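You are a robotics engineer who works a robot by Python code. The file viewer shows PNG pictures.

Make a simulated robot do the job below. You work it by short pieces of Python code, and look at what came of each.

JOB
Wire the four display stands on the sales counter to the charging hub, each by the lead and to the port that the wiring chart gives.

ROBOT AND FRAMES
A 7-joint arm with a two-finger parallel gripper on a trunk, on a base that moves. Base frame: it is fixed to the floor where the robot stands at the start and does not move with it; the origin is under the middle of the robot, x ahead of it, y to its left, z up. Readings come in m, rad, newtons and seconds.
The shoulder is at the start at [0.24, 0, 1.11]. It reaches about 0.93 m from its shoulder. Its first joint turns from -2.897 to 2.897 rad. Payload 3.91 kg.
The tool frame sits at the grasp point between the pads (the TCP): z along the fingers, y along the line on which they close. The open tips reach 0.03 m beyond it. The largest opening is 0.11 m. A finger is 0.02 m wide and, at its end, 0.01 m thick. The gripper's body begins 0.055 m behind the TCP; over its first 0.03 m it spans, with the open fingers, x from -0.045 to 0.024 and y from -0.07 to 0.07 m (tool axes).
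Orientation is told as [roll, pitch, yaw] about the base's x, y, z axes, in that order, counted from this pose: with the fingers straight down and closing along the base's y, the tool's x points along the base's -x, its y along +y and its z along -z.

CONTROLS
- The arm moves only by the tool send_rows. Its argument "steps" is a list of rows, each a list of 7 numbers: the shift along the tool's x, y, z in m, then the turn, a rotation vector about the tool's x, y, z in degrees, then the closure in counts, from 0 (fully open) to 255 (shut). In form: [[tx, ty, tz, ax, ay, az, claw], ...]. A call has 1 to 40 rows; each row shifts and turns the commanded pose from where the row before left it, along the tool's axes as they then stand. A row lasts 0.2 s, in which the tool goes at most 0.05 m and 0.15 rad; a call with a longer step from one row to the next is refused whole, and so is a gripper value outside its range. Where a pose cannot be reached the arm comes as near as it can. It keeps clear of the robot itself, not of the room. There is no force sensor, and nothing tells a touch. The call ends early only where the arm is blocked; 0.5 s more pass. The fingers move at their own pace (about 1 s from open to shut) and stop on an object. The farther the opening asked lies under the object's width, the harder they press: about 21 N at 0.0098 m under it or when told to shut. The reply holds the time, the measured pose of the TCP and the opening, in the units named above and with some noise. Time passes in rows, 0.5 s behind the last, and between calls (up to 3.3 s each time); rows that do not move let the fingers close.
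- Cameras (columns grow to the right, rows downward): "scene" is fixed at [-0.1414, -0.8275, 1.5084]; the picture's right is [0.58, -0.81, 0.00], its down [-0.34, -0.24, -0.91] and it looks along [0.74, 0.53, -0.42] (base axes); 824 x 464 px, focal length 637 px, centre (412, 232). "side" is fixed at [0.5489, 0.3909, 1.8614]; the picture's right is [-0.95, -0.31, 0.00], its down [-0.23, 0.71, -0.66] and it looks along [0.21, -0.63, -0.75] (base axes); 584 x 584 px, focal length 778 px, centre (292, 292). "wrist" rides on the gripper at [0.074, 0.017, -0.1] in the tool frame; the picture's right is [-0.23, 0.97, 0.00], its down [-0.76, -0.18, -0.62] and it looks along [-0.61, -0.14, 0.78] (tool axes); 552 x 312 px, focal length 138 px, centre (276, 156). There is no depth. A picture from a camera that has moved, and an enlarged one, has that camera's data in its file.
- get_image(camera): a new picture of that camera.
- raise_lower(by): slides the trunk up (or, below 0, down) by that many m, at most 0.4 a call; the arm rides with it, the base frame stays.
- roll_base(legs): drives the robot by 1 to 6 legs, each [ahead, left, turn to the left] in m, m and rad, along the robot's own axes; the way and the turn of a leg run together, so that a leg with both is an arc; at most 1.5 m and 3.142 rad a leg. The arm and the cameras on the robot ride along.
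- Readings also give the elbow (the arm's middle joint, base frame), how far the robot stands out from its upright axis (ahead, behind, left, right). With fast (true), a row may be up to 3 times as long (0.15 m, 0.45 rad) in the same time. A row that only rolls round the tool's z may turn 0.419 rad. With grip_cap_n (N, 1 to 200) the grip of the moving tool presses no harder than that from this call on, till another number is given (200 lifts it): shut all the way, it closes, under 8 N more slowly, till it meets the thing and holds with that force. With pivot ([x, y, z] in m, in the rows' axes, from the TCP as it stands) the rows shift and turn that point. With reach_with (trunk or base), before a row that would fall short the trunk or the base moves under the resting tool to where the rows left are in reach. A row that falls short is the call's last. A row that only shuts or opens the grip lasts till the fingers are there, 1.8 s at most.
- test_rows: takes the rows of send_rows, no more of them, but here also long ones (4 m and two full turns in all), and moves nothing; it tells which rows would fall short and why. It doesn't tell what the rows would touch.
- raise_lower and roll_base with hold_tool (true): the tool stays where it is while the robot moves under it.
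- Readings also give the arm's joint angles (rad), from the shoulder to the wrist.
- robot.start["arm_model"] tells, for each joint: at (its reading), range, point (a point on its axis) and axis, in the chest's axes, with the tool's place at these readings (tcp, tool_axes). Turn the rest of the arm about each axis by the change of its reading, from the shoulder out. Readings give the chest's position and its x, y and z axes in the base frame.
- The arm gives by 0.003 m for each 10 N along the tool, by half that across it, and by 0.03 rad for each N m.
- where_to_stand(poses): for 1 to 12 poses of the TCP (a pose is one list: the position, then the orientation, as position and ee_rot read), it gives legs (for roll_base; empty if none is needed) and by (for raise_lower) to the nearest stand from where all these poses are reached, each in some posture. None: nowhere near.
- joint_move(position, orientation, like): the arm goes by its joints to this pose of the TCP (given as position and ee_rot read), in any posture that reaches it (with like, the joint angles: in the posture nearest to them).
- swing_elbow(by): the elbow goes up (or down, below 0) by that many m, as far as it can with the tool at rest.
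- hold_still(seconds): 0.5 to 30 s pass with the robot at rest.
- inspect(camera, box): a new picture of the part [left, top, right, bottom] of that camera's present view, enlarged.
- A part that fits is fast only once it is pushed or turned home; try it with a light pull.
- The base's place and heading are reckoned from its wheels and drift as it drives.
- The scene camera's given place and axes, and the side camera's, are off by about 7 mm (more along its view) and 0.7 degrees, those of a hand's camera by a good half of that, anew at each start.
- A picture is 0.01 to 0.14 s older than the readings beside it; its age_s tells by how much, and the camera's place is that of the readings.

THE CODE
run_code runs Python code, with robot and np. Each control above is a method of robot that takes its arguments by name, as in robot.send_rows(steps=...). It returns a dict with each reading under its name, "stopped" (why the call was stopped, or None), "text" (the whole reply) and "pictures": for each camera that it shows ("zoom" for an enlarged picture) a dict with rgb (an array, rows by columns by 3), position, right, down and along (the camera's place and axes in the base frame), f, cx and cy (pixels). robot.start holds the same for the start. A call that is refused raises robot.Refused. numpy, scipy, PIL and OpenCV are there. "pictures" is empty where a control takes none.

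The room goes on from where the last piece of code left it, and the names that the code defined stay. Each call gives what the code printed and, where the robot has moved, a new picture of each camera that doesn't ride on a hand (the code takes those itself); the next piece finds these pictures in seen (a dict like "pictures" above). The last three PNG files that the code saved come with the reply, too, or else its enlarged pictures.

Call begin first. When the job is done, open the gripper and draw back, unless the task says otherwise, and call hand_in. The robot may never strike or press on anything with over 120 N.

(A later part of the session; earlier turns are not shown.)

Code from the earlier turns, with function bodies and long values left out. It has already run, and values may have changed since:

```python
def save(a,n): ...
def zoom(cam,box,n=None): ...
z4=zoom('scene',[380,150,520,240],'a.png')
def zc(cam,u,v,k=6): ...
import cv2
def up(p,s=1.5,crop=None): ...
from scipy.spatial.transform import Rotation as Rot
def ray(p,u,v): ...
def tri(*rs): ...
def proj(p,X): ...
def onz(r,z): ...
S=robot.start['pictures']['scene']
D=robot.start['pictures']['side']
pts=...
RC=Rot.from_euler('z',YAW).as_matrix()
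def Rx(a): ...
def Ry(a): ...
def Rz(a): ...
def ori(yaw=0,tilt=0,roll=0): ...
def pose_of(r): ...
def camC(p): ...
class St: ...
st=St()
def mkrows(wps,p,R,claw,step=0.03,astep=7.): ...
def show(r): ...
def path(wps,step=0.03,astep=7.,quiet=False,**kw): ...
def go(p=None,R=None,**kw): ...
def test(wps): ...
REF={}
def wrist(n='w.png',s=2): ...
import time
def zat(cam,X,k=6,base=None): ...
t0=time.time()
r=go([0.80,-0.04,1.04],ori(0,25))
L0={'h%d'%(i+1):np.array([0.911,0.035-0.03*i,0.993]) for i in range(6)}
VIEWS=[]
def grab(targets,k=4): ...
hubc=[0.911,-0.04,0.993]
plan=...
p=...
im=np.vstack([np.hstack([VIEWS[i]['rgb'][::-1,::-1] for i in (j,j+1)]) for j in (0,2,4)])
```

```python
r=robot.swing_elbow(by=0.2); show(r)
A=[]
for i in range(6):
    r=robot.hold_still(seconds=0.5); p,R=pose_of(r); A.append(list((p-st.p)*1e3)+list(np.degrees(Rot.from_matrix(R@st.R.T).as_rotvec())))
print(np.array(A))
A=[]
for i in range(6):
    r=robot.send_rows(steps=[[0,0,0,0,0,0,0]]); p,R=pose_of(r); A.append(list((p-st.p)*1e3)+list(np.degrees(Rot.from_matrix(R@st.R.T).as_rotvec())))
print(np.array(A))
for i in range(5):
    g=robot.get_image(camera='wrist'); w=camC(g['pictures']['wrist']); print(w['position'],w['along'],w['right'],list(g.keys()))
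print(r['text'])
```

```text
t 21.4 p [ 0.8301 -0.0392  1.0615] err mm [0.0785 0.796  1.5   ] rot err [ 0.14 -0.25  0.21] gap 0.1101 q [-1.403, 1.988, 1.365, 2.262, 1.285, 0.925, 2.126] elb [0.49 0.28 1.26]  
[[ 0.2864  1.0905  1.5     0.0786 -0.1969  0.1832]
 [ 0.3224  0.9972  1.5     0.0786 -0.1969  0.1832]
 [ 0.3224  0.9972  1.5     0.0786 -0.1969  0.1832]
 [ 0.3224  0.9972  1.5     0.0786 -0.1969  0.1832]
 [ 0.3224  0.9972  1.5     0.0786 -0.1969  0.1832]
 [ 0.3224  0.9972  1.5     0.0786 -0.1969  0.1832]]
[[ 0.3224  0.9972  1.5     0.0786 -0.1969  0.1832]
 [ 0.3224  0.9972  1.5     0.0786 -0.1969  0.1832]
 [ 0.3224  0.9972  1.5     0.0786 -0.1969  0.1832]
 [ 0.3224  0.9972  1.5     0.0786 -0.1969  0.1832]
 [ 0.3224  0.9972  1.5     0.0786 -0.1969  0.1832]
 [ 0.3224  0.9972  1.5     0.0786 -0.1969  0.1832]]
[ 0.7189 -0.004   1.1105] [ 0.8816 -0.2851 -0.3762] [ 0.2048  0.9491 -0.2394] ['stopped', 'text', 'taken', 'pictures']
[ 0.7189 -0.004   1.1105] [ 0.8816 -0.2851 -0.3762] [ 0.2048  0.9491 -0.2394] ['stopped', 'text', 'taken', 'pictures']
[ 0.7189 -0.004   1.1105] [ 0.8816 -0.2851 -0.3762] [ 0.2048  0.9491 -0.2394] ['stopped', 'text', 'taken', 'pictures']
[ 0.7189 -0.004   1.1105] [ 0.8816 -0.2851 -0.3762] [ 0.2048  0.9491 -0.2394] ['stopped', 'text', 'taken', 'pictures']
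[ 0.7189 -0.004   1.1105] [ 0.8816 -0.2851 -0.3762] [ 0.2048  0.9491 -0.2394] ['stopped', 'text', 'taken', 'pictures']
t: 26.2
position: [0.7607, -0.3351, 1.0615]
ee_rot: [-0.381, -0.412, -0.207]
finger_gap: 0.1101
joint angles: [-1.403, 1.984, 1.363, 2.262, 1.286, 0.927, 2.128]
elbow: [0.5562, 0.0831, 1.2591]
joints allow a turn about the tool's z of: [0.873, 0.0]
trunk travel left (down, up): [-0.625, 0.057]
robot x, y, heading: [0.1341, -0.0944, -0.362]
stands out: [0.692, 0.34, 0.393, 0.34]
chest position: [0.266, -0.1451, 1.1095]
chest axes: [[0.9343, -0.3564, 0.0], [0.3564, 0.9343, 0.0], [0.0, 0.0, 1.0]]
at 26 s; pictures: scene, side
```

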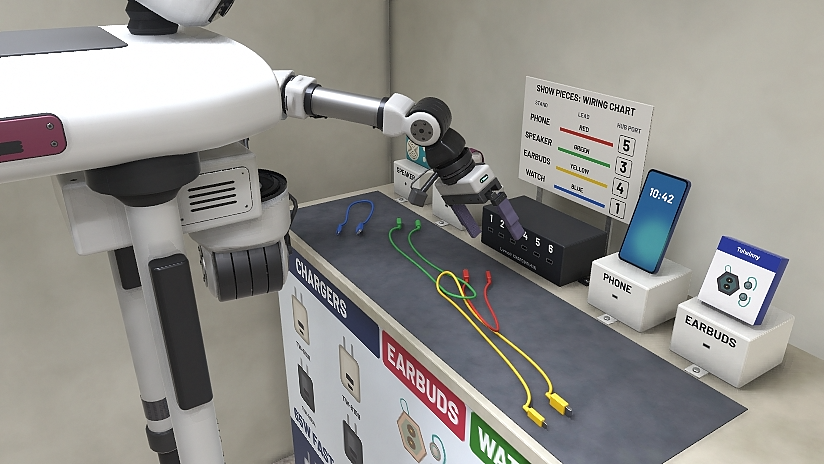

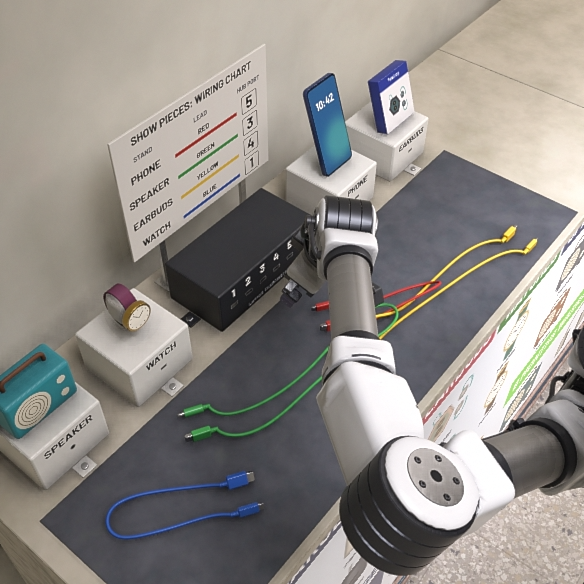

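```python
def elbow_up(zmin=1.22):
    if st.last['elbow'][2]<zmin:
        r=robot.swing_elbow(by=0.2); st.last=r
def sync(): st.p,st.R=pose_of(st.last)
def mv(p=None,R=None,**kw):
    p=st.p.copy() if p is None else p; R=st.R.copy() if R is None else R
    sync(); return go(p,R,**kw)
st.last=r
mv([0.82,-0.04,1.07],ori(0,20))
for name in ('wat','spk'):
    X=L0[name]; t=X[1]
    for p,R in [([0.82,t,1.05],ori(0,20)),([0.83,t-0.05,1.05],ori(25,20)),([0.83,t+0.03,1.045],ori(-15,25))]:
        mv(p,R); elbow_up(); grab([X],4)
im=np.vstack([np.hstack([VIEWS[i]['rgb'][::-1,::-1] for i in (j,j+1)]) for j in (7,9,11)]); save(im,'a.png')
```

```text
t 27.3 p [ 0.8202 -0.0413  1.0702] err mm [ 0.1724 -1.3086  0.2   ] rot err [-0.16 -0.17 -0.12] gap 0.1101 q [-1.236, 2.028, 1.312, 2.227, 1.367, 1.304, 2.066] elb [0.53 0.25 1.28]  
t 29.3 p [0.8186 0.182  1.0497] err mm [-1.3619  1.1553 -0.3   ] rot err [-0.05  0.29 -0.31] gap 0.1101 q [-1.6, 1.712, 1.292, 2.049, 1.473, 1.442, 2.663] elb [0.42 0.32 1.17]  
t 31.4 p [0.8304 0.1327 1.0515] err mm [0.4462 1.9059 1.5   ] rot err [-0.29 -0.26  0.13] gap 0.1101 q [-1.489, 1.888, 1.363, 2.112, 1.504, 1.412, 2.025] elb [0.46 0.3  1.23]  
t 33.1 p [0.8302 0.2081 1.0439] err mm [ 0.2188 -2.7302 -1.1   ] rot err [-0.    0.2   1.28] gap 0.1101 q [-1.616, 1.536, 1.246, 1.986, 1.525, 1.454, 3.009] elb [0.42 0.32 1.12]  
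t 34.2 p [0.8279 0.2203 1.0453] err mm [   7.8825 -119.1351   -4.7   ] rot err [ -0.2   -4.25 -12.55] gap 0.1101 q [-1.604, 1.491, 1.211, 1.969, 1.562, 1.513, 3.014] elb [0.42 0.32 1.11]  
t 36.5 p [0.8303 0.2907 1.05  ] err mm [0.3229 1.2556 0.    ] rot err [-0.2   0.17  0.11] gap 0.1101 q [-1.588, 1.592, 1.272, 1.847, 1.686, 1.585, 2.463] elb [0.43 0.32 1.14]  
t 39.0 p [0.8292 0.3323 1.0483] err mm [ -0.8459 -37.0751   3.3   ] rot err [-0.12  2.46 18.16] gap 0.1101 q [-1.674, 1.665, 1.363, 1.728, 1.485, 1.368, 3.012] elb [0.4  0.32 1.16]
at 39 s; pictures: scene, side, a.png
```

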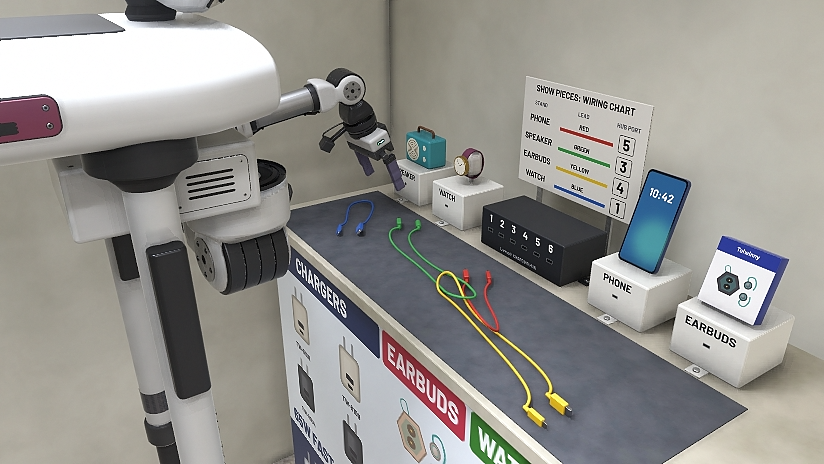

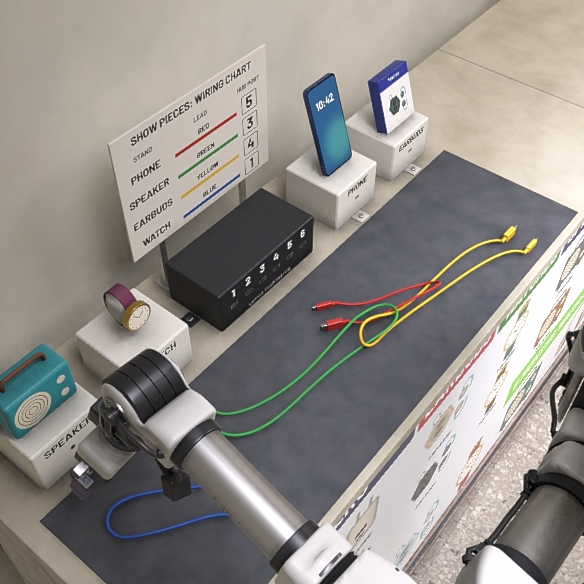

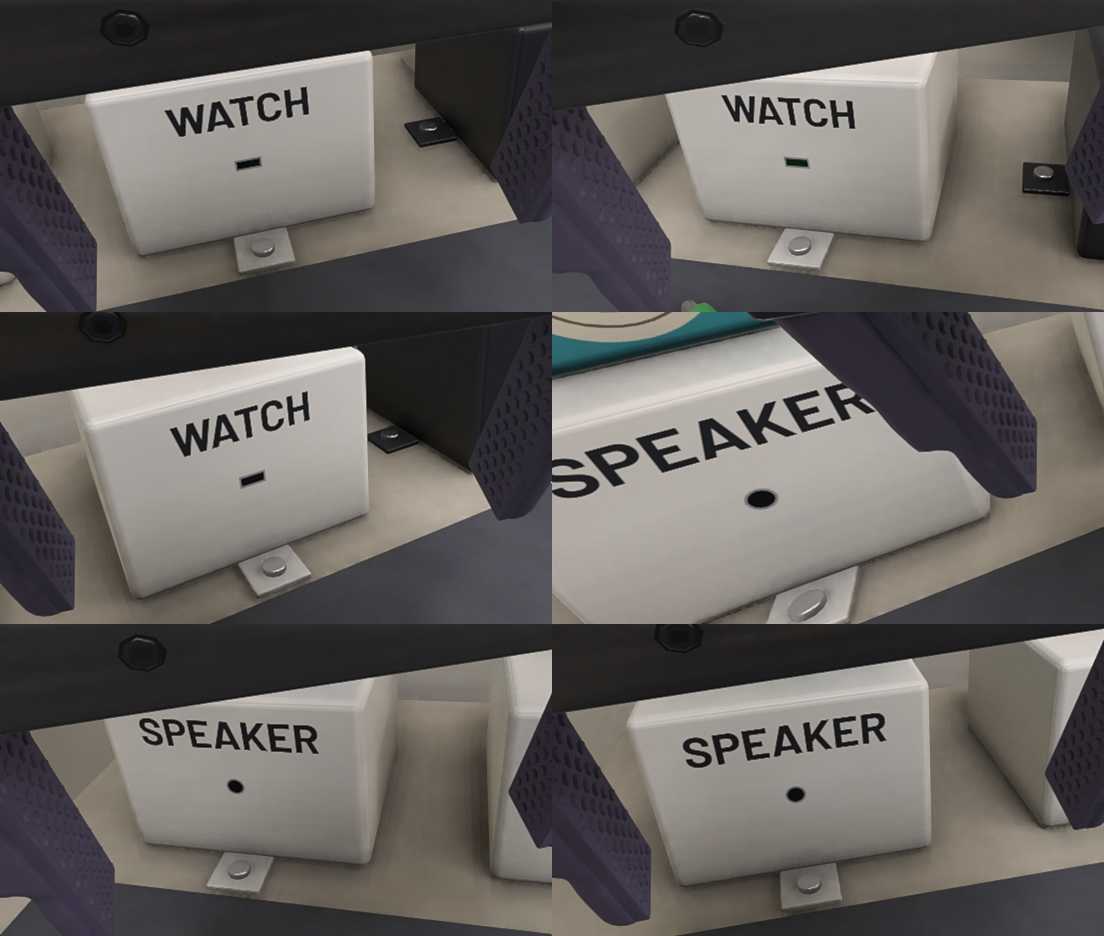

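```python
def path(wps,step=0.03,astep=7.,quiet=False,check=True,**kw):
    rows,p,R=mkrows(wps,st.p,st.R,st.claw,step,astep)
    if check and len(rows)<=40:
        t=robot.test_rows(steps=rows)
        if 'every row is in reach' not in t['text']:
            print(t['text']); raise RuntimeError('not in reach')
    for i in range(0,len(rows),40):
        r=robot.send_rows(steps=rows[i:i+40],**kw); st.last=r
        if r['stopped']:
            print(r['text']); sync(); raise RuntimeError('stopped: '+str(r['stopped']))
    st.p,st.R=p,R
    if not quiet: show(r)
    pm,Rm=pose_of(r)
    if np.linalg.norm(pm-p)>0.008 or np.linalg.norm(Rot.from_matrix(Rm@R.T).as_rotvec())>0.04:
        print(r['text']); sync(); raise RuntimeError('fell short')
    return r
mv([0.80,0.2,1.08],ori(10,15)); elbow_up()
mv([0.80,-0.1,1.08],ori(0,15)); elbow_up()
for name in ('pho','ear'):
    X=L0[name]; t=X[1]
    for p,R in [([0.82,t,1.05],ori(0,20)),([0.83,t-0.05,1.05],ori(25,20)),([0.83,t+0.05,1.045],ori(-25,25))]:
        mv(p,R); elbow_up(); grab([X],4)
im=np.vstack([np.hstack([VIEWS[i]['rgb'][::-1,::-1] for i in (j,j+1)]) for j in (13,15,17)]); save(im,'a.png')
```

```text
t 40.9 p [0.8005 0.2003 1.0813] err mm [0.5376 0.3041 1.3   ] rot err [ 0.37 -0.18  0.29] gap 0.1101 q [-1.634, 1.824, 1.286, 2.009, 1.375, 1.496, 2.534] elb [0.41 0.31 1.22]  
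t 44.5 p [ 0.8008 -0.0994  1.0792] err mm [ 0.7637  0.6212 -0.8   ] rot err [-0.28 -0.3   0.04] gap 0.1101 q [-1.026, 1.904, 1.248, 2.21, 1.363, 1.525, 1.894] elb [0.6  0.23 1.24]  
t 46.2 p [ 0.8187 -0.2715  1.0497] err mm [-1.3319 -0.5571 -0.3   ] rot err [ 0.11  0.23 -0.08] gap 0.1101 q [-0.485, 1.922, 1.438, 2.04, 1.546, 1.527, 1.562] elb [0.71 0.09 1.24]  
t 47.4 p [ 0.8288 -0.3214  1.0492] err mm [-1.2033 -0.454  -0.8   ] rot err [-0.05 -0.27 -0.02] gap 0.1101 q [-0.246, 1.93, 1.506, 1.82, 1.527, 1.691, 1.138] elb [0.73 0.01 1.24]  
t 49.5 p [ 0.8323 -0.2215  1.0459] err mm [ 2.3111 -0.6047  0.9   ] rot err [-0.06 -0.14 -0.15] gap 0.1101 q [-0.726, 1.785, 1.332, 2.162, 1.639, 1.421, 2.094] elb [0.68 0.17 1.19]  
t 52.8 p [ 0.8163 -0.4296  1.0504] err mm [-3.6997  1.8706  0.4   ] rot err [-0.05  0.41 -0.42] gap 0.1101 q [-0.017, 1.904, 1.532, 1.658, 1.578, 1.599, 1.511] elb [ 0.74 -0.06  1.23]  
t 54.0 p [ 0.8305 -0.4805  1.0488] err mm [ 0.4646  0.9576 -1.2   ] rot err [-0.17 -0.01  0.09] gap 0.1101 q [0.236, 1.899, 1.639, 1.319, 1.555, 1.723, 1.187] elb [ 0.72 -0.15  1.22]  
t 56.0 p [ 0.8315 -0.384   1.046 ] err mm [ 1.5048 -2.5049  1.    ] rot err [ 0.12 -0.23 -0.4 ] gap 0.1101 q [-0.257, 1.883, 1.482, 1.874, 1.658, 1.403, 1.92] elb [0.74 0.01 1.23]
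at 56 s; pictures: scene, side, a.png
```

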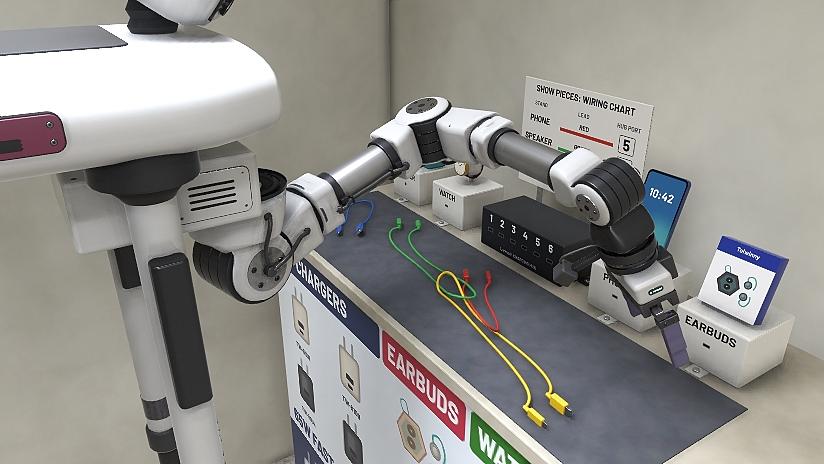

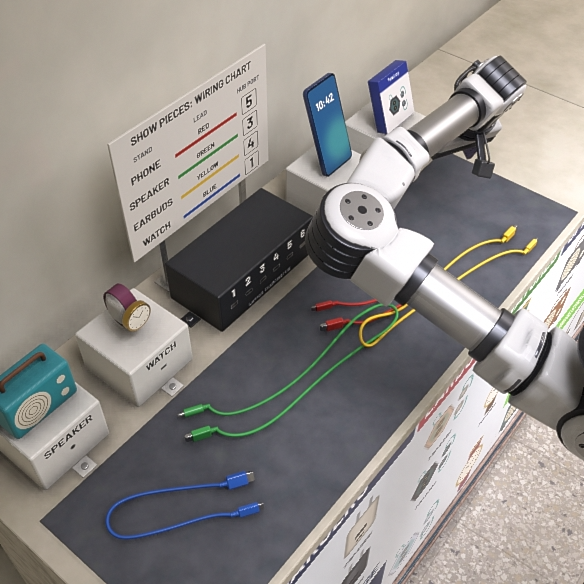

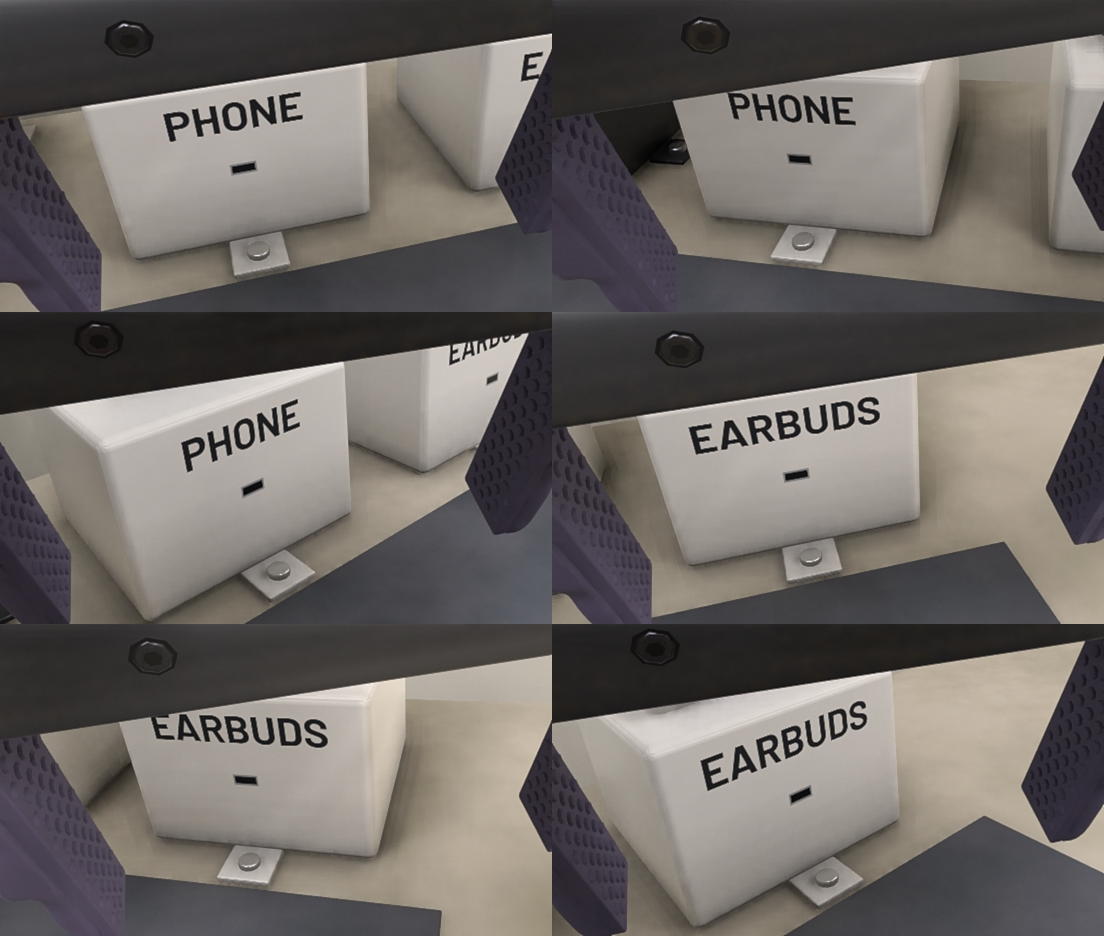

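```python
def rect(p,X,ex,ey,w,h,res=1e-4):
    a=(np.arange(int(w/res))-(int(w/res)-1)/2)*res; b=(np.arange(int(h/res))-(int(h/res)-1)/2)*res
    G=np.asarray(X)+a[None,:,None]*np.asarray(ex)+b[:,None,None]*np.asarray(ey)
    uv=proj(p,G).astype(np.float32)-0.5
    return cv2.remap(p['rgb'],uv[...,0],uv[...,1],cv2.INTER_CUBIC,borderMode=cv2.BORDER_CONSTANT,borderValue=(128,128,128))
def templ(name):
    if name[0]=='h':
        T=np.full((120,200),40.,np.float32); T[60-38:60+38,100-76:100+76]=170; T[60-30:60+30,100-68:100+68]=15
    elif name=='spk':
        T=np.full((110,110),190.,np.float32); cv2.circle(T,(55*8-4,55*8-4),33*8,110,-1,cv2.LINE_AA,3); cv2.circle(T,(55*8-4,55*8-4),28*8,15,-1,cv2.LINE_AA,3)
    else:
        T=np.full((100,160),190.,np.float32); T[50-26:50+26,80-54:80+54]=110; T[50-20:50+20,80-48:80+48]=15
    return cv2.GaussianBlur(T,(0,0),3)
def findport(p,name,X,w=0.04,h=0.03):
    im=rect(p,X,[0,-1,0],[0,0,-1],w,h); g=im.astype(np.float32).mean(2); T=templ(name)
    m=cv2.matchTemplate(g,T,cv2.TM_CCOEFF_NORMED); j,i=np.unravel_index(m.argmax(),m.shape)
    dx=(i+(T.shape[1]-1)/2-(g.shape[1]-1)/2)*1e-4; dy=(j+(T.shape[0]-1)/2-(g.shape[0]-1)/2)*1e-4
    Y=np.asarray(X)+np.array([0,-dx,-dy])
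    return proj(p,Y),float(m.max()),Y,im
OBS=[];ims=[]
def names_for(i): return ['h%d'%k for k in range(1,7)] if i<7 else [['wat','spk','pho','ear'][(i-7)//3]]
for i,p in enumerate(VIEWS):
    for n in names_for(i):
        uv,sc,Y,im=findport(p,n,L0[n],0.044,0.036)
        print(i,n,round(sc,2),Y,end=' | ')
        if sc>0.7: OBS.append(('w',p,n,uv,i))
        if n in('h4','wat','spk','pho','ear'): ims.append(im)
    print()
for (cam,k),p in REF.items():
    for n in {'hubL':['h1','h2','h3'],'hubR':['h4','h5','h6'],'hub':['h%d'%k for k in range(1,7)],'sw':['spk','wat']}.get(k,[k]):
        uv,sc,Y,im=findport(p,n,L0[n],0.044,0.05); print(cam,n,round(sc,2),Y)
        if sc>0.6: OBS.append((cam,p,n,uv,-1))
ims.append(ims[0]*0)
save(cv2.resize(np.vstack([np.hstack(ims[j:j+5]) for j in range(0,20,5)]),None,fx=.5,fy=.5),'a.png')
```

```text
0 h1 0.49 [0.911  0.0447 0.9914] | 0 h2 0.88 [0.911  0.0157 0.9913] | 0 h3 0.87 [ 0.911  -0.0168  0.9912] | 0 h4 0.86 [ 0.911  -0.0492  0.9912] | 0 h5 0.87 [ 0.911  -0.0817  0.9911] | 0 h6 0.86 [ 0.911 -0.114  0.991] | 
1 h1 0.35 [0.911  0.0243 0.9899] | 1 h2 0.9 [0.911  0.0168 0.9899] | 1 h3 0.9 [ 0.911  -0.0159  0.9899] | 1 h4 0.9 [ 0.911  -0.0487  0.9899] | 1 h5 0.89 [ 0.911  -0.0814  0.9899] | 1 h6 0.88 [ 0.911  -0.1141  0.9898] | 
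2 h1 0.82 [0.911  0.0463 0.9908] | 2 h2 0.9 [0.911  0.0136 0.9909] | 2 h3 0.88 [ 0.911  -0.019   0.9909] | 2 h4 0.86 [ 0.911  -0.0516  0.9911] | 2 h5 0.82 [ 0.911  -0.084   0.9912] | 2 h6 0.8 [ 0.911  -0.1165  0.9914] | 
3 h1 0.44 [0.911  0.0467 0.9927] | 3 h2 0.78 [0.911  0.017  0.9924] | 3 h3 0.86 [ 0.911  -0.0151  0.9923] | 3 h4 0.87 [ 0.911  -0.0477  0.9921] | 3 h5 0.87 [ 0.911  -0.0802  0.992 ] | 3 h6 0.87 [ 0.911  -0.1127  0.9919] | 
4 h1 0.3 [0.911  0.0231 0.9901] | 4 h2 0.86 [0.911  0.0159 0.9901] | 4 h3 0.85 [ 0.911  -0.0166  0.9902] | 4 h4 0.84 [ 0.911  -0.0491  0.9902] | 4 h5 0.83 [ 0.911  -0.0816  0.9903] | 4 h6 0.82 [ 0.911  -0.114   0.9904] | 
5 h1 0.45 [0.911  0.047  0.9909] | 5 h2 0.56 [0.911  0.017  0.9908] | 5 h3 0.89 [ 0.911  -0.0146  0.9907] | 5 h4 0.89 [ 0.911  -0.0472  0.9904] | 5 h5 0.9 [ 0.911  -0.0798  0.9903] | 5 h6 0.89 [ 0.911  -0.1123  0.9902] | 
6 h1 0.18 [0.911  0.0386 0.9995] | 6 h2 0.6 [0.911  0.0153 0.99  ] | 6 h3 0.89 [ 0.911  -0.0175  0.99  ] | 6 h4 0.88 [ 0.911  -0.0501  0.9901] | 6 h5 0.87 [ 0.911  -0.0826  0.9901] | 6 h6 0.85 [ 0.911  -0.115   0.9902] | 
7 wat 0.98 [0.912  0.1928 0.9908] | 
8 wat 0.91 [0.912  0.1948 0.9876] | 
9 wat 0.98 [0.912  0.1914 0.9905] | 
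10 spk 0.17 [0.9199 0.3559 0.9843] | 
11 spk 0.27 [0.9199 0.3559 0.9832] | 
12 spk 0.91 [0.9199 0.3537 0.9833] | 
13 pho 0.98 [ 0.9109 -0.257   0.9918] | 
14 pho 0.98 [ 0.9109 -0.2576  0.9923] | 
15 pho 0.97 [ 0.9109 -0.2585  0.9905] | 
16 ear 0.98 [ 0.9124 -0.4178  0.9916] | 
17 ear 0.98 [ 0.9124 -0.4175  0.9912] | 
18 ear 0.97 [ 0.9124 -0.4175  0.9911] | 
side h1 0.8 [0.911  0.0354 0.9906]
side h2 0.81 [0.911  0.0033 0.9907]
side h3 0.8 [ 0.911  -0.0289  0.9909]
side h4 0.82 [ 0.911 -0.061  0.991]
side h5 0.8 [ 0.911  -0.0931  0.9912]
side h6 0.73 [ 0.911  -0.1253  0.9915]
side spk 0.93 [0.9199 0.3388 0.9752]
side wat 0.97 [0.912  0.1806 0.9885]
side pho 0.97 [ 0.9109 -0.2706  0.992 ]
side ear 0.98 [ 0.9124 -0.4337  0.9902]
scene h1 0.74 [0.911  0.0334 0.995 ]
scene h2 0.74 [0.911  0.0015 0.9951]
scene h3 0.75 [ 0.911  -0.0305  0.9951]
scene h4 0.74 [ 0.911  -0.0625  0.9951]
scene h5 0.74 [ 0.911  -0.0945  0.9951]
scene h6 0.73 [ 0.911  -0.1266  0.9952]
scene pho 0.96 [ 0.9109 -0.2718  0.9952]
scene ear 0.96 [ 0.9124 -0.4311  0.9943]
scene spk 0.93 [0.9199 0.3514 0.9888]
scene wat 0.97 [0.912  0.1795 0.9943]
at 56 s; pictures: a.png
```

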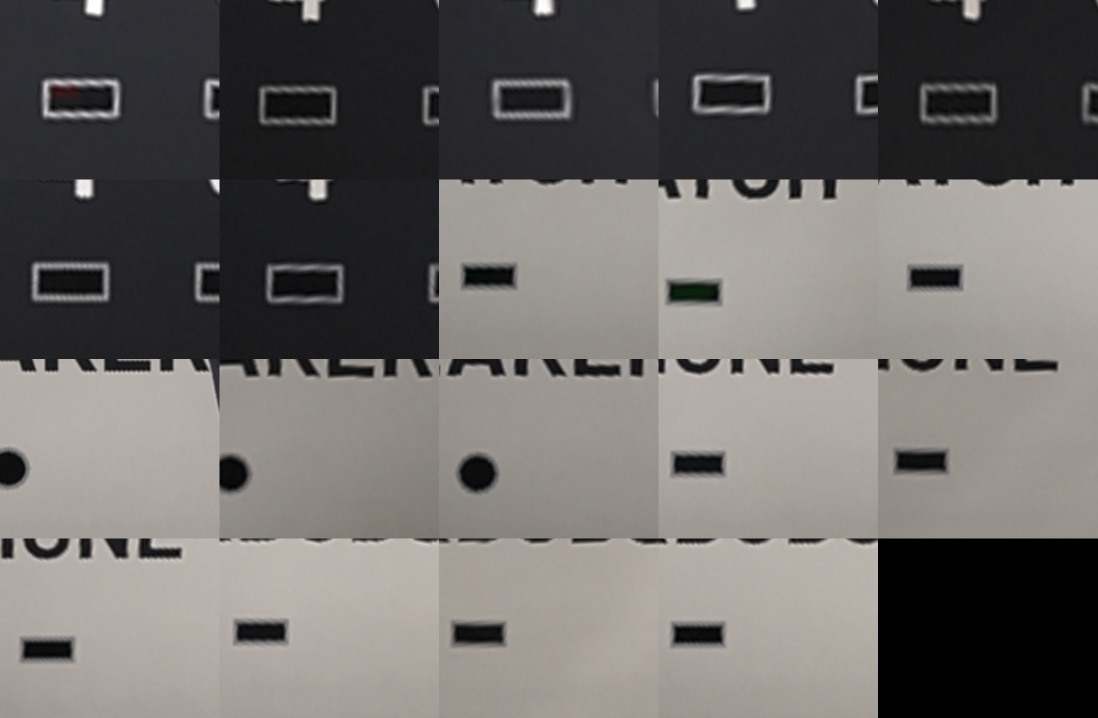

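```python
from scipy.optimize import least_squares
for i in (10,11):
    uv,sc,Y,im=findport(VIEWS[i],'spk',[0.912,0.354,0.99],0.044,0.036); print(sc,Y); OBS.append(('w',VIEWS[i],'spk',uv,i))
def corr(p,x):
    "x: shift (cam axes) and turn (cam axes)"
    M=np.stack([p['right'],p['down'],p['along']],1); U,_,Vt=np.linalg.svd(M); M=U@Vt
    q=dict(p); q['position']=p['position']+M@x[:3]; M2=M@Rot.from_rotvec(x[3:6]).as_matrix()
    q['right'],q['down'],q['along']=M2.T; return q
def lm(x):
    L={}
    c=x[18:21]; a=x[21]
    for i in range(6): L['h%d'%(i+1)]=c+(2.5-i)*0.032*np.array([-np.sin(a),np.cos(a),0])
    for j,n in enumerate(('spk','wat','pho','ear')): L[n]=np.array([x[22+2*j],x[23+2*j],c[2]])
    return L
NV=len(VIEWS)
def res(x):
    L=lm(x); out=[]
    for cam,p,n,uv,i in OBS:
        if cam=='w': q=corr(corr(p,x[0:6]),x[30+6*i:36+6*i])
        else: q=corr(p,x[6:12] if cam=='scene' else x[12:18])
        d=(L[n]-q['position'])@q['along']
        out+=list((proj(q,L[n])-uv)/q['f']*d/1.5e-4)
    out+=list(x[0:3]/0.003)+list(x[3:6]/0.006)
    for o in (6,12): out+=list(x[o:o+3]/0.012)+list(x[o+3:o+6]/0.015)
    V=x[30:].reshape(-1,6); out+=list((V[:,:3]/0.0006).ravel())+list((V[:,3:]/0.002).ravel())
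    return np.array(out)
x0=np.zeros(30+6*NV); x0[18:21]=[0.909,-0.033,0.991]; x0[22:30]=[.91,.353,.91,.192,.91,-.257,.91,-.417]
sol=least_squares(res,x0,loss='soft_l1',x_scale=1e-3); x=sol.x
print('hand',x[:3]*1e3,np.degrees(x[3:6])); print('scene',x[6:9]*1e3,np.degrees(x[9:12])); print('side',x[12:15]*1e3,np.degrees(x[15:18]))
print(lm(x),np.degrees(x[21])); V=x[30:].reshape(-1,6); print(np.c_[V[:,:3]*1e3,np.degrees(V[:,3:])].round(2))
print(np.abs(res(x)[:2*len(OBS)]).max(), res(x)[:2*len(OBS)].std())
cov=np.linalg.inv(sol.jac.T@sol.jac); print(np.sqrt(np.diag(cov))[:30]*1e3)
```

```text
0.9466371536254883 [0.912  0.3556 0.9892]
0.9554598927497864 [0.912  0.3551 0.9889]
hand [0.1542 3.0396 0.2865] [ 0.2789  0.0604 -0.2511]
scene [ 1.4341 -0.2359 11.6476] [ 0.1465 -0.5043 -0.1386]
side [-3.5471  3.9759 -2.2336] [-0.0774 -0.1393 -0.154 ]
{'h1': array([0.9085, 0.0474, 0.9944]), 'h2': array([0.9087, 0.0154, 0.9944]), 'h3': array([ 0.9089, -0.0166,  0.9944]), 'h4': array([ 0.9091, -0.0486,  0.9944]), 'h5': array([ 0.9093, -0.0806,  0.9944]), 'h6': array([ 0.9095, -0.1126,  0.9944]), 'spk': array([0.907 , 0.3526, 0.9944]), 'wat': array([0.9078, 0.1926, 0.9944]), 'pho': array([ 0.9102, -0.2576,  0.9944]), 'ear': array([ 0.911 , -0.4175,  0.9944])} 0.34633196418712814
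[[ 0.19  0.04 -0.12 -0.01  0.02 -0.04]
 [-0.15  0.23  0.41 -0.04 -0.01 -0.04]
 [ 0.63 -0.44 -0.02  0.09  0.04  0.05]
 [-0.05 -0.68  0.08  0.09  0.01 -0.02]
 [ 0.04 -0.26 -0.7   0.05  0.    0.03]
 [-0.36  0.28  0.15 -0.04 -0.04 -0.06]
 [ 0.14  0.54  0.08 -0.05  0.01  0.04]
 [-0.36 -0.76  0.02  0.08 -0.05 -0.01]
 [ 0.07  0.94  0.01 -0.1   0.01  0.01]
 [-0.2  -0.54 -0.02  0.06 -0.03 -0.01]
 [ 0.12  0.08 -0.08 -0.01  0.02  0.01]
 [-0.   -0.15 -0.    0.02  0.   -0.  ]
 [-0.21  0.23  0.04 -0.03 -0.03  0.  ]
 [-0.4   0.06  0.04 -0.01 -0.06 -0.  ]
 [ 0.14 -0.21 -0.03  0.03  0.02 -0.  ]
 [ 0.32  0.55  0.01 -0.07  0.04  0.01]
 [ 0.13 -0.17 -0.02  0.03  0.02 -0.  ]
 [ 0.43  0.1  -0.06 -0.01  0.06  0.  ]
 [-0.4   0.25  0.04 -0.03 -0.05 -0.  ]]
1.2238532346772633 0.2376276453085376
[1.0839 1.5018 0.9056 3.4194 2.8566 1.4514 5.5668 8.2324 2.6494 5.7467 4.382  7.7868 7.1677 7.8275 2.4638 6.4694 6.1048 5.1811 0.666  0.8141 1.4616 1.6368
 0.9087 0.8907 0.7786 0.8238 0.6907 0.8417 0.7783 0.9259]
at 56 s; pictures: none, as the robot has not moved
```

```python
CAL={'wrist':x[0:6].copy(),'scene':x[6:12].copy(),'side':x[12:18].copy()}; L=lm(x)
def look(cam,X,k=6):
    p=zat(cam,X,k); q=corr(p,CAL[cam]); q['raw']=p; q['cam']=cam; return q
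def settle(n=2):
    st.last=robot.send_rows(steps=[[0,0,0,0,0,0,int(st.claw)]]*n); return st.last
def grip(c,**kw):
    st.claw=int(c); st.last=robot.send_rows(steps=[[0,0,0,0,0,0,int(c)]],**kw); print('gap',st.last['finger_gap']); return st.last
def boxedges(c,R,h):
    S_=np.array([[i,j,k] for i in(-1,1) for j in(-1,1) for k in(-1,1)]); V=np.asarray(c)+(S_*np.asarray(h))@R.T
    return [(V[a],V[b]) for a in range(8) for b in range(a) if np.abs(S_[a]-S_[b]).sum()==2]
def draw(p,edges=(),ptsl=(),s=1.5,col=(255,0,255),flip=None,im=None):
    im=np.ascontiguousarray(up(p,s)) if im is None else im
    f=lambda X: tuple(int(round(v)) for v in ((proj(p,X)*s-0.5)*8))
    for a,b in edges: cv2.line(im,f(a),f(b),col,1,cv2.LINE_AA,3)
    for a in ptsl: cv2.circle(im,f(a),16,col,1,cv2.LINE_AA,3)
    if flip or (flip is None and p.get('cam')=='wrist'): im=np.ascontiguousarray(im[::-1,::-1])
    return im
def fingers(r=None):
    r=r or st.last; p,R=pose_of(r); g=r['finger_gap']; E=[]
    for sg in(-1,1): E+=boxedges(p+R@[0,sg*(g/2+0.005),0.015],R,[0.01,0.005,0.015])
    return E
mv([0.72,-0.33,1.03],ori(0,0)); elbow_up(); grip(200); settle()
p,R=pose_of(st.last); tip=p+R@[0,0,0.02]
F1={c:look(c,tip,6 if c!='wrist' else 4) for c in('scene','side','wrist')}; F1['r']=st.last
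save(draw(F1['scene'],fingers()),'a.png'); save(draw(F1['side'],fingers()),'b.png'); save(draw(F1['wrist'],fingers(),s=2),'c.png')
```

```text
t 57.6 p [ 0.7202 -0.3312  1.0315] err mm [ 0.1633 -1.1951  1.5   ] rot err [ 0.11  0.11 -0.  ] gap 0.1101 q [-0.298, 1.855, 1.414, 1.991, 1.246, 1.593, 1.424] elb [0.74 0.03 1.22]  
gap 0.0238
at 61 s; pictures: scene, side, a.png, b.png, c.png
```

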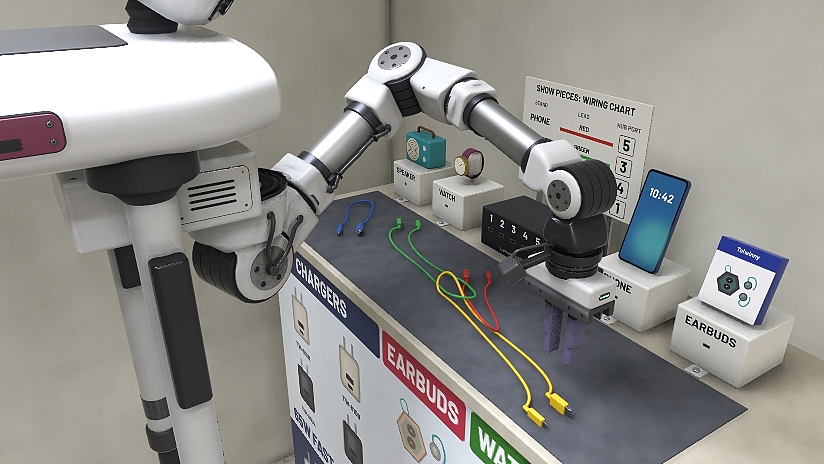

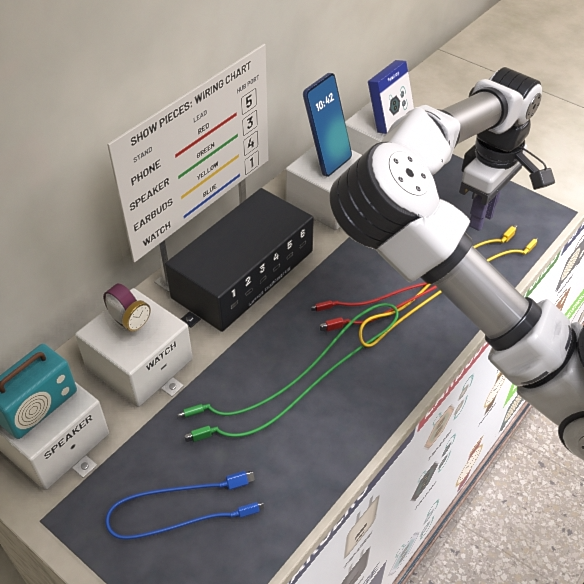

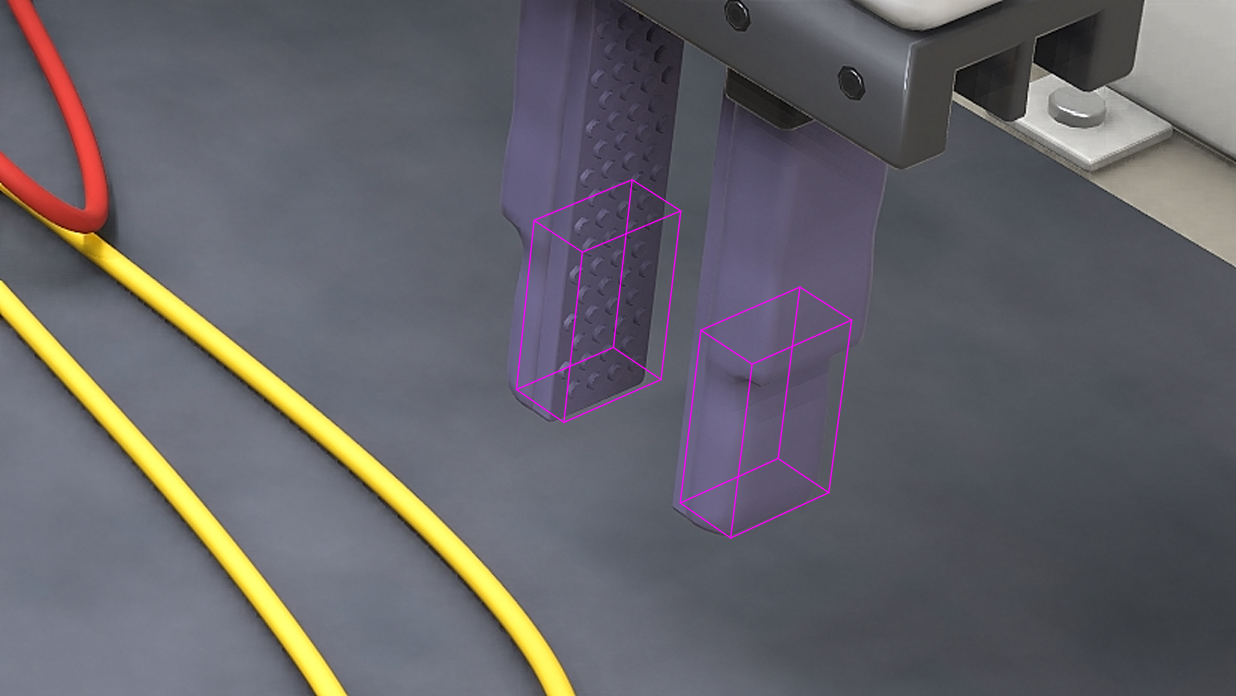

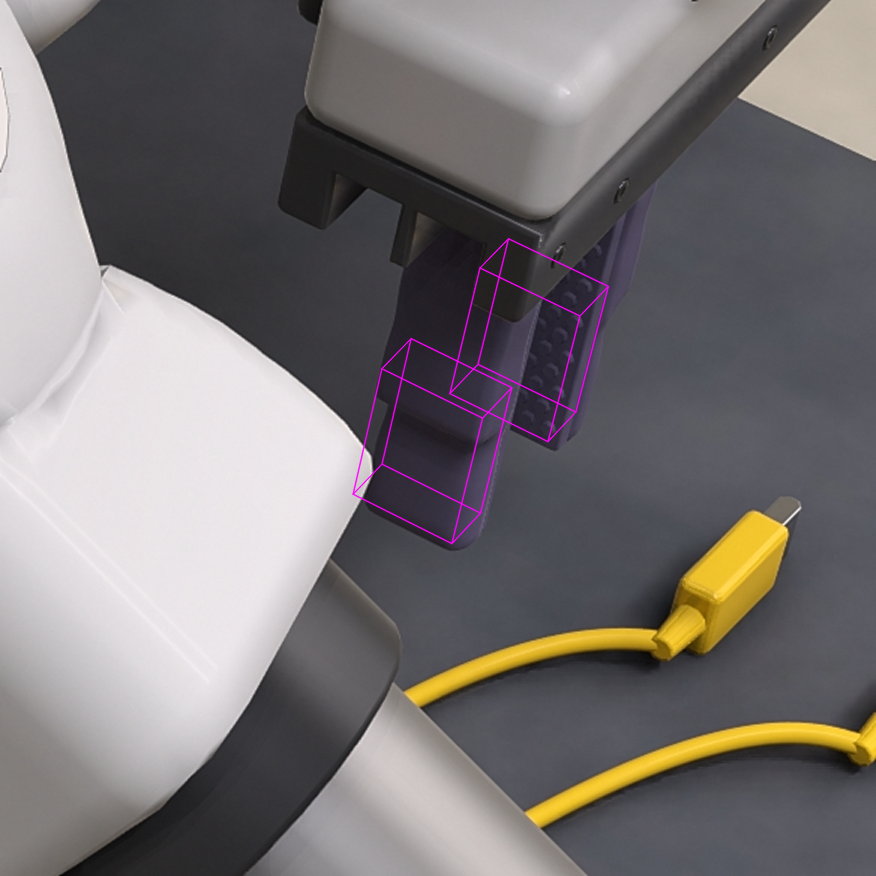

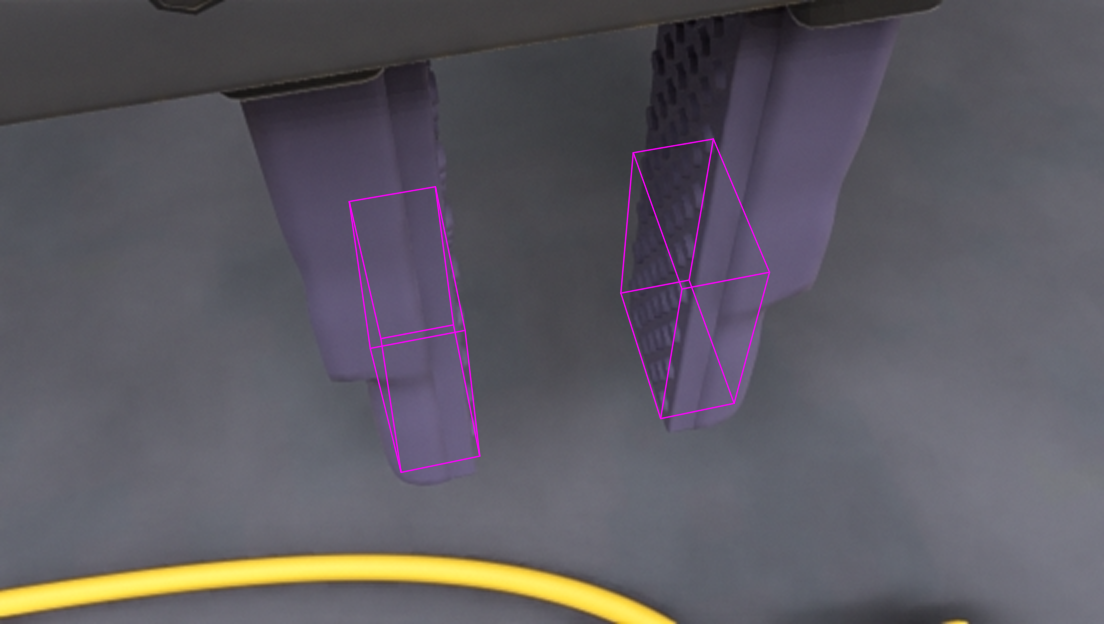

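```python
def C2(cam): return corr(camC(robot.start['pictures'][cam]),CAL[cam])
PL0={k:tri(ray(C2('scene'),*pts[k][0]),ray(C2('side'),*pts[k][1]))[0] for k in('bA','bC','gA','gB','rA','rC','yA','yC')}; print(PL0)
grip(0)
PV=[]
def pgrab(names,k=6,cams=('wrist',)):
    for c in cams:
        X=np.mean([PL0[n] for n in names],0); q=look(c,X,k); q['names']=names; q['meas']=pose_of(st.last); PV.append(q)
c=(PL0['yA']+PL0['yC'])/2
for yaw,tilt in [(0,0),(-70,0),(-70,30),(70,0),(70,30),(150,-15),(200,0)]:
    R=ori(yaw,tilt); d=R@np.array([-0.45,-0.1,0.88])
    p=c-d*0.065; p[2]=max(p[2],1.025)
    if yaw==70 and tilt==0: mv(st.p+[0,0,0.01],ori(0,0),quiet=True)
    mv(p,R); elbow_up(1.2); settle(); pgrab(['yA','yC'],5)
ims=[q['rgb'][::-1,::-1] for q in PV]; ims.append(ims[0]*0)
save(np.vstack([np.hstack(ims[j:j+2]) for j in range(0,8,2)]),'a.png')
```

```text
{'bA': array([0.7265, 0.2453, 0.9657]), 'bC': array([0.6907, 0.2644, 0.9661]), 'gA': array([0.8085, 0.2243, 0.9686]), 'gB': array([0.8428, 0.2048, 0.9651]), 'rA': array([ 0.7861, -0.0355,  0.9698]), 'rC': array([ 0.82  , -0.0555,  0.9671]), 'yA': array([ 0.6797, -0.3702,  0.9684]), 'yC': array([ 0.6423, -0.3707,  0.9637])}
gap 0.1098
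t 63.4 p [ 0.6295 -0.3625  1.0244] err mm [-2.3037  1.4615 -0.6   ] rot err [0.   0.   0.29] gap 0.1098 q [-0.175, 1.979, 1.454, 2.115, 1.161, 1.456, 1.199] elb [ 0.73 -0.01  1.25]  
t 66.5 p [ 0.6591 -0.3407  1.0264] err mm [1.9761 0.0741 1.4   ] rot err [ 0.29  0.04 -0.36] gap 0.1098 q [-0.223, 1.766, 1.344, 2.112, 1.283, 1.662, 2.45] elb [0.75 0.01 1.19]  
t 69.7 p [ 0.6492 -0.3188  1.0244] err mm [ 0.5706 -1.1932 -0.6   ] rot err [-0.01 -0.21 -0.19] gap 0.1098 q [-0.59, 1.796, 1.314, 2.498, 1.597, 1.15, 2.356] elb [0.71 0.13 1.2 ]  
t 75.1 p [ 0.6456 -0.3963  1.0257] err mm [ 0.683  -0.5351  0.7   ] rot err [ 0.02  0.05 -0.33] gap 0.1098 q [-0.077, 1.908, 1.456, 1.995, 1.218, 1.534, -0.005] elb [ 0.74 -0.05  1.23]  
t 77.1 p [ 0.6355 -0.4188  1.0238] err mm [-0.9443  0.127  -1.2   ] rot err [0.34 0.35 0.39] gap 0.1098 q [0.314, 2.004, 1.717, 1.705, 1.131, 1.908, -0.028] elb [ 0.7  -0.18  1.25]  
t 80.6 p [ 0.6699 -0.3832  1.0271] err mm [ 0.4802 -0.3215 -1.7608] rot err [-0.13 -0.    0.03] gap 0.1098 q [-0.168, 1.868, 1.398, 2.15, 1.492, 1.524, -1.489] elb [ 0.75 -0.02  1.22]  
t 83.2 p [ 0.6898 -0.3658  1.0257] err mm [-0.93   0.748  0.7  ] rot err [0.16 0.06 0.36] gap 0.1098 q [-0.185, 1.876, 1.44, 1.977, 1.239, 1.569, -2.161] elb [ 0.74 -0.01  1.22]
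at 84 s; pictures: scene, side, a.png
```

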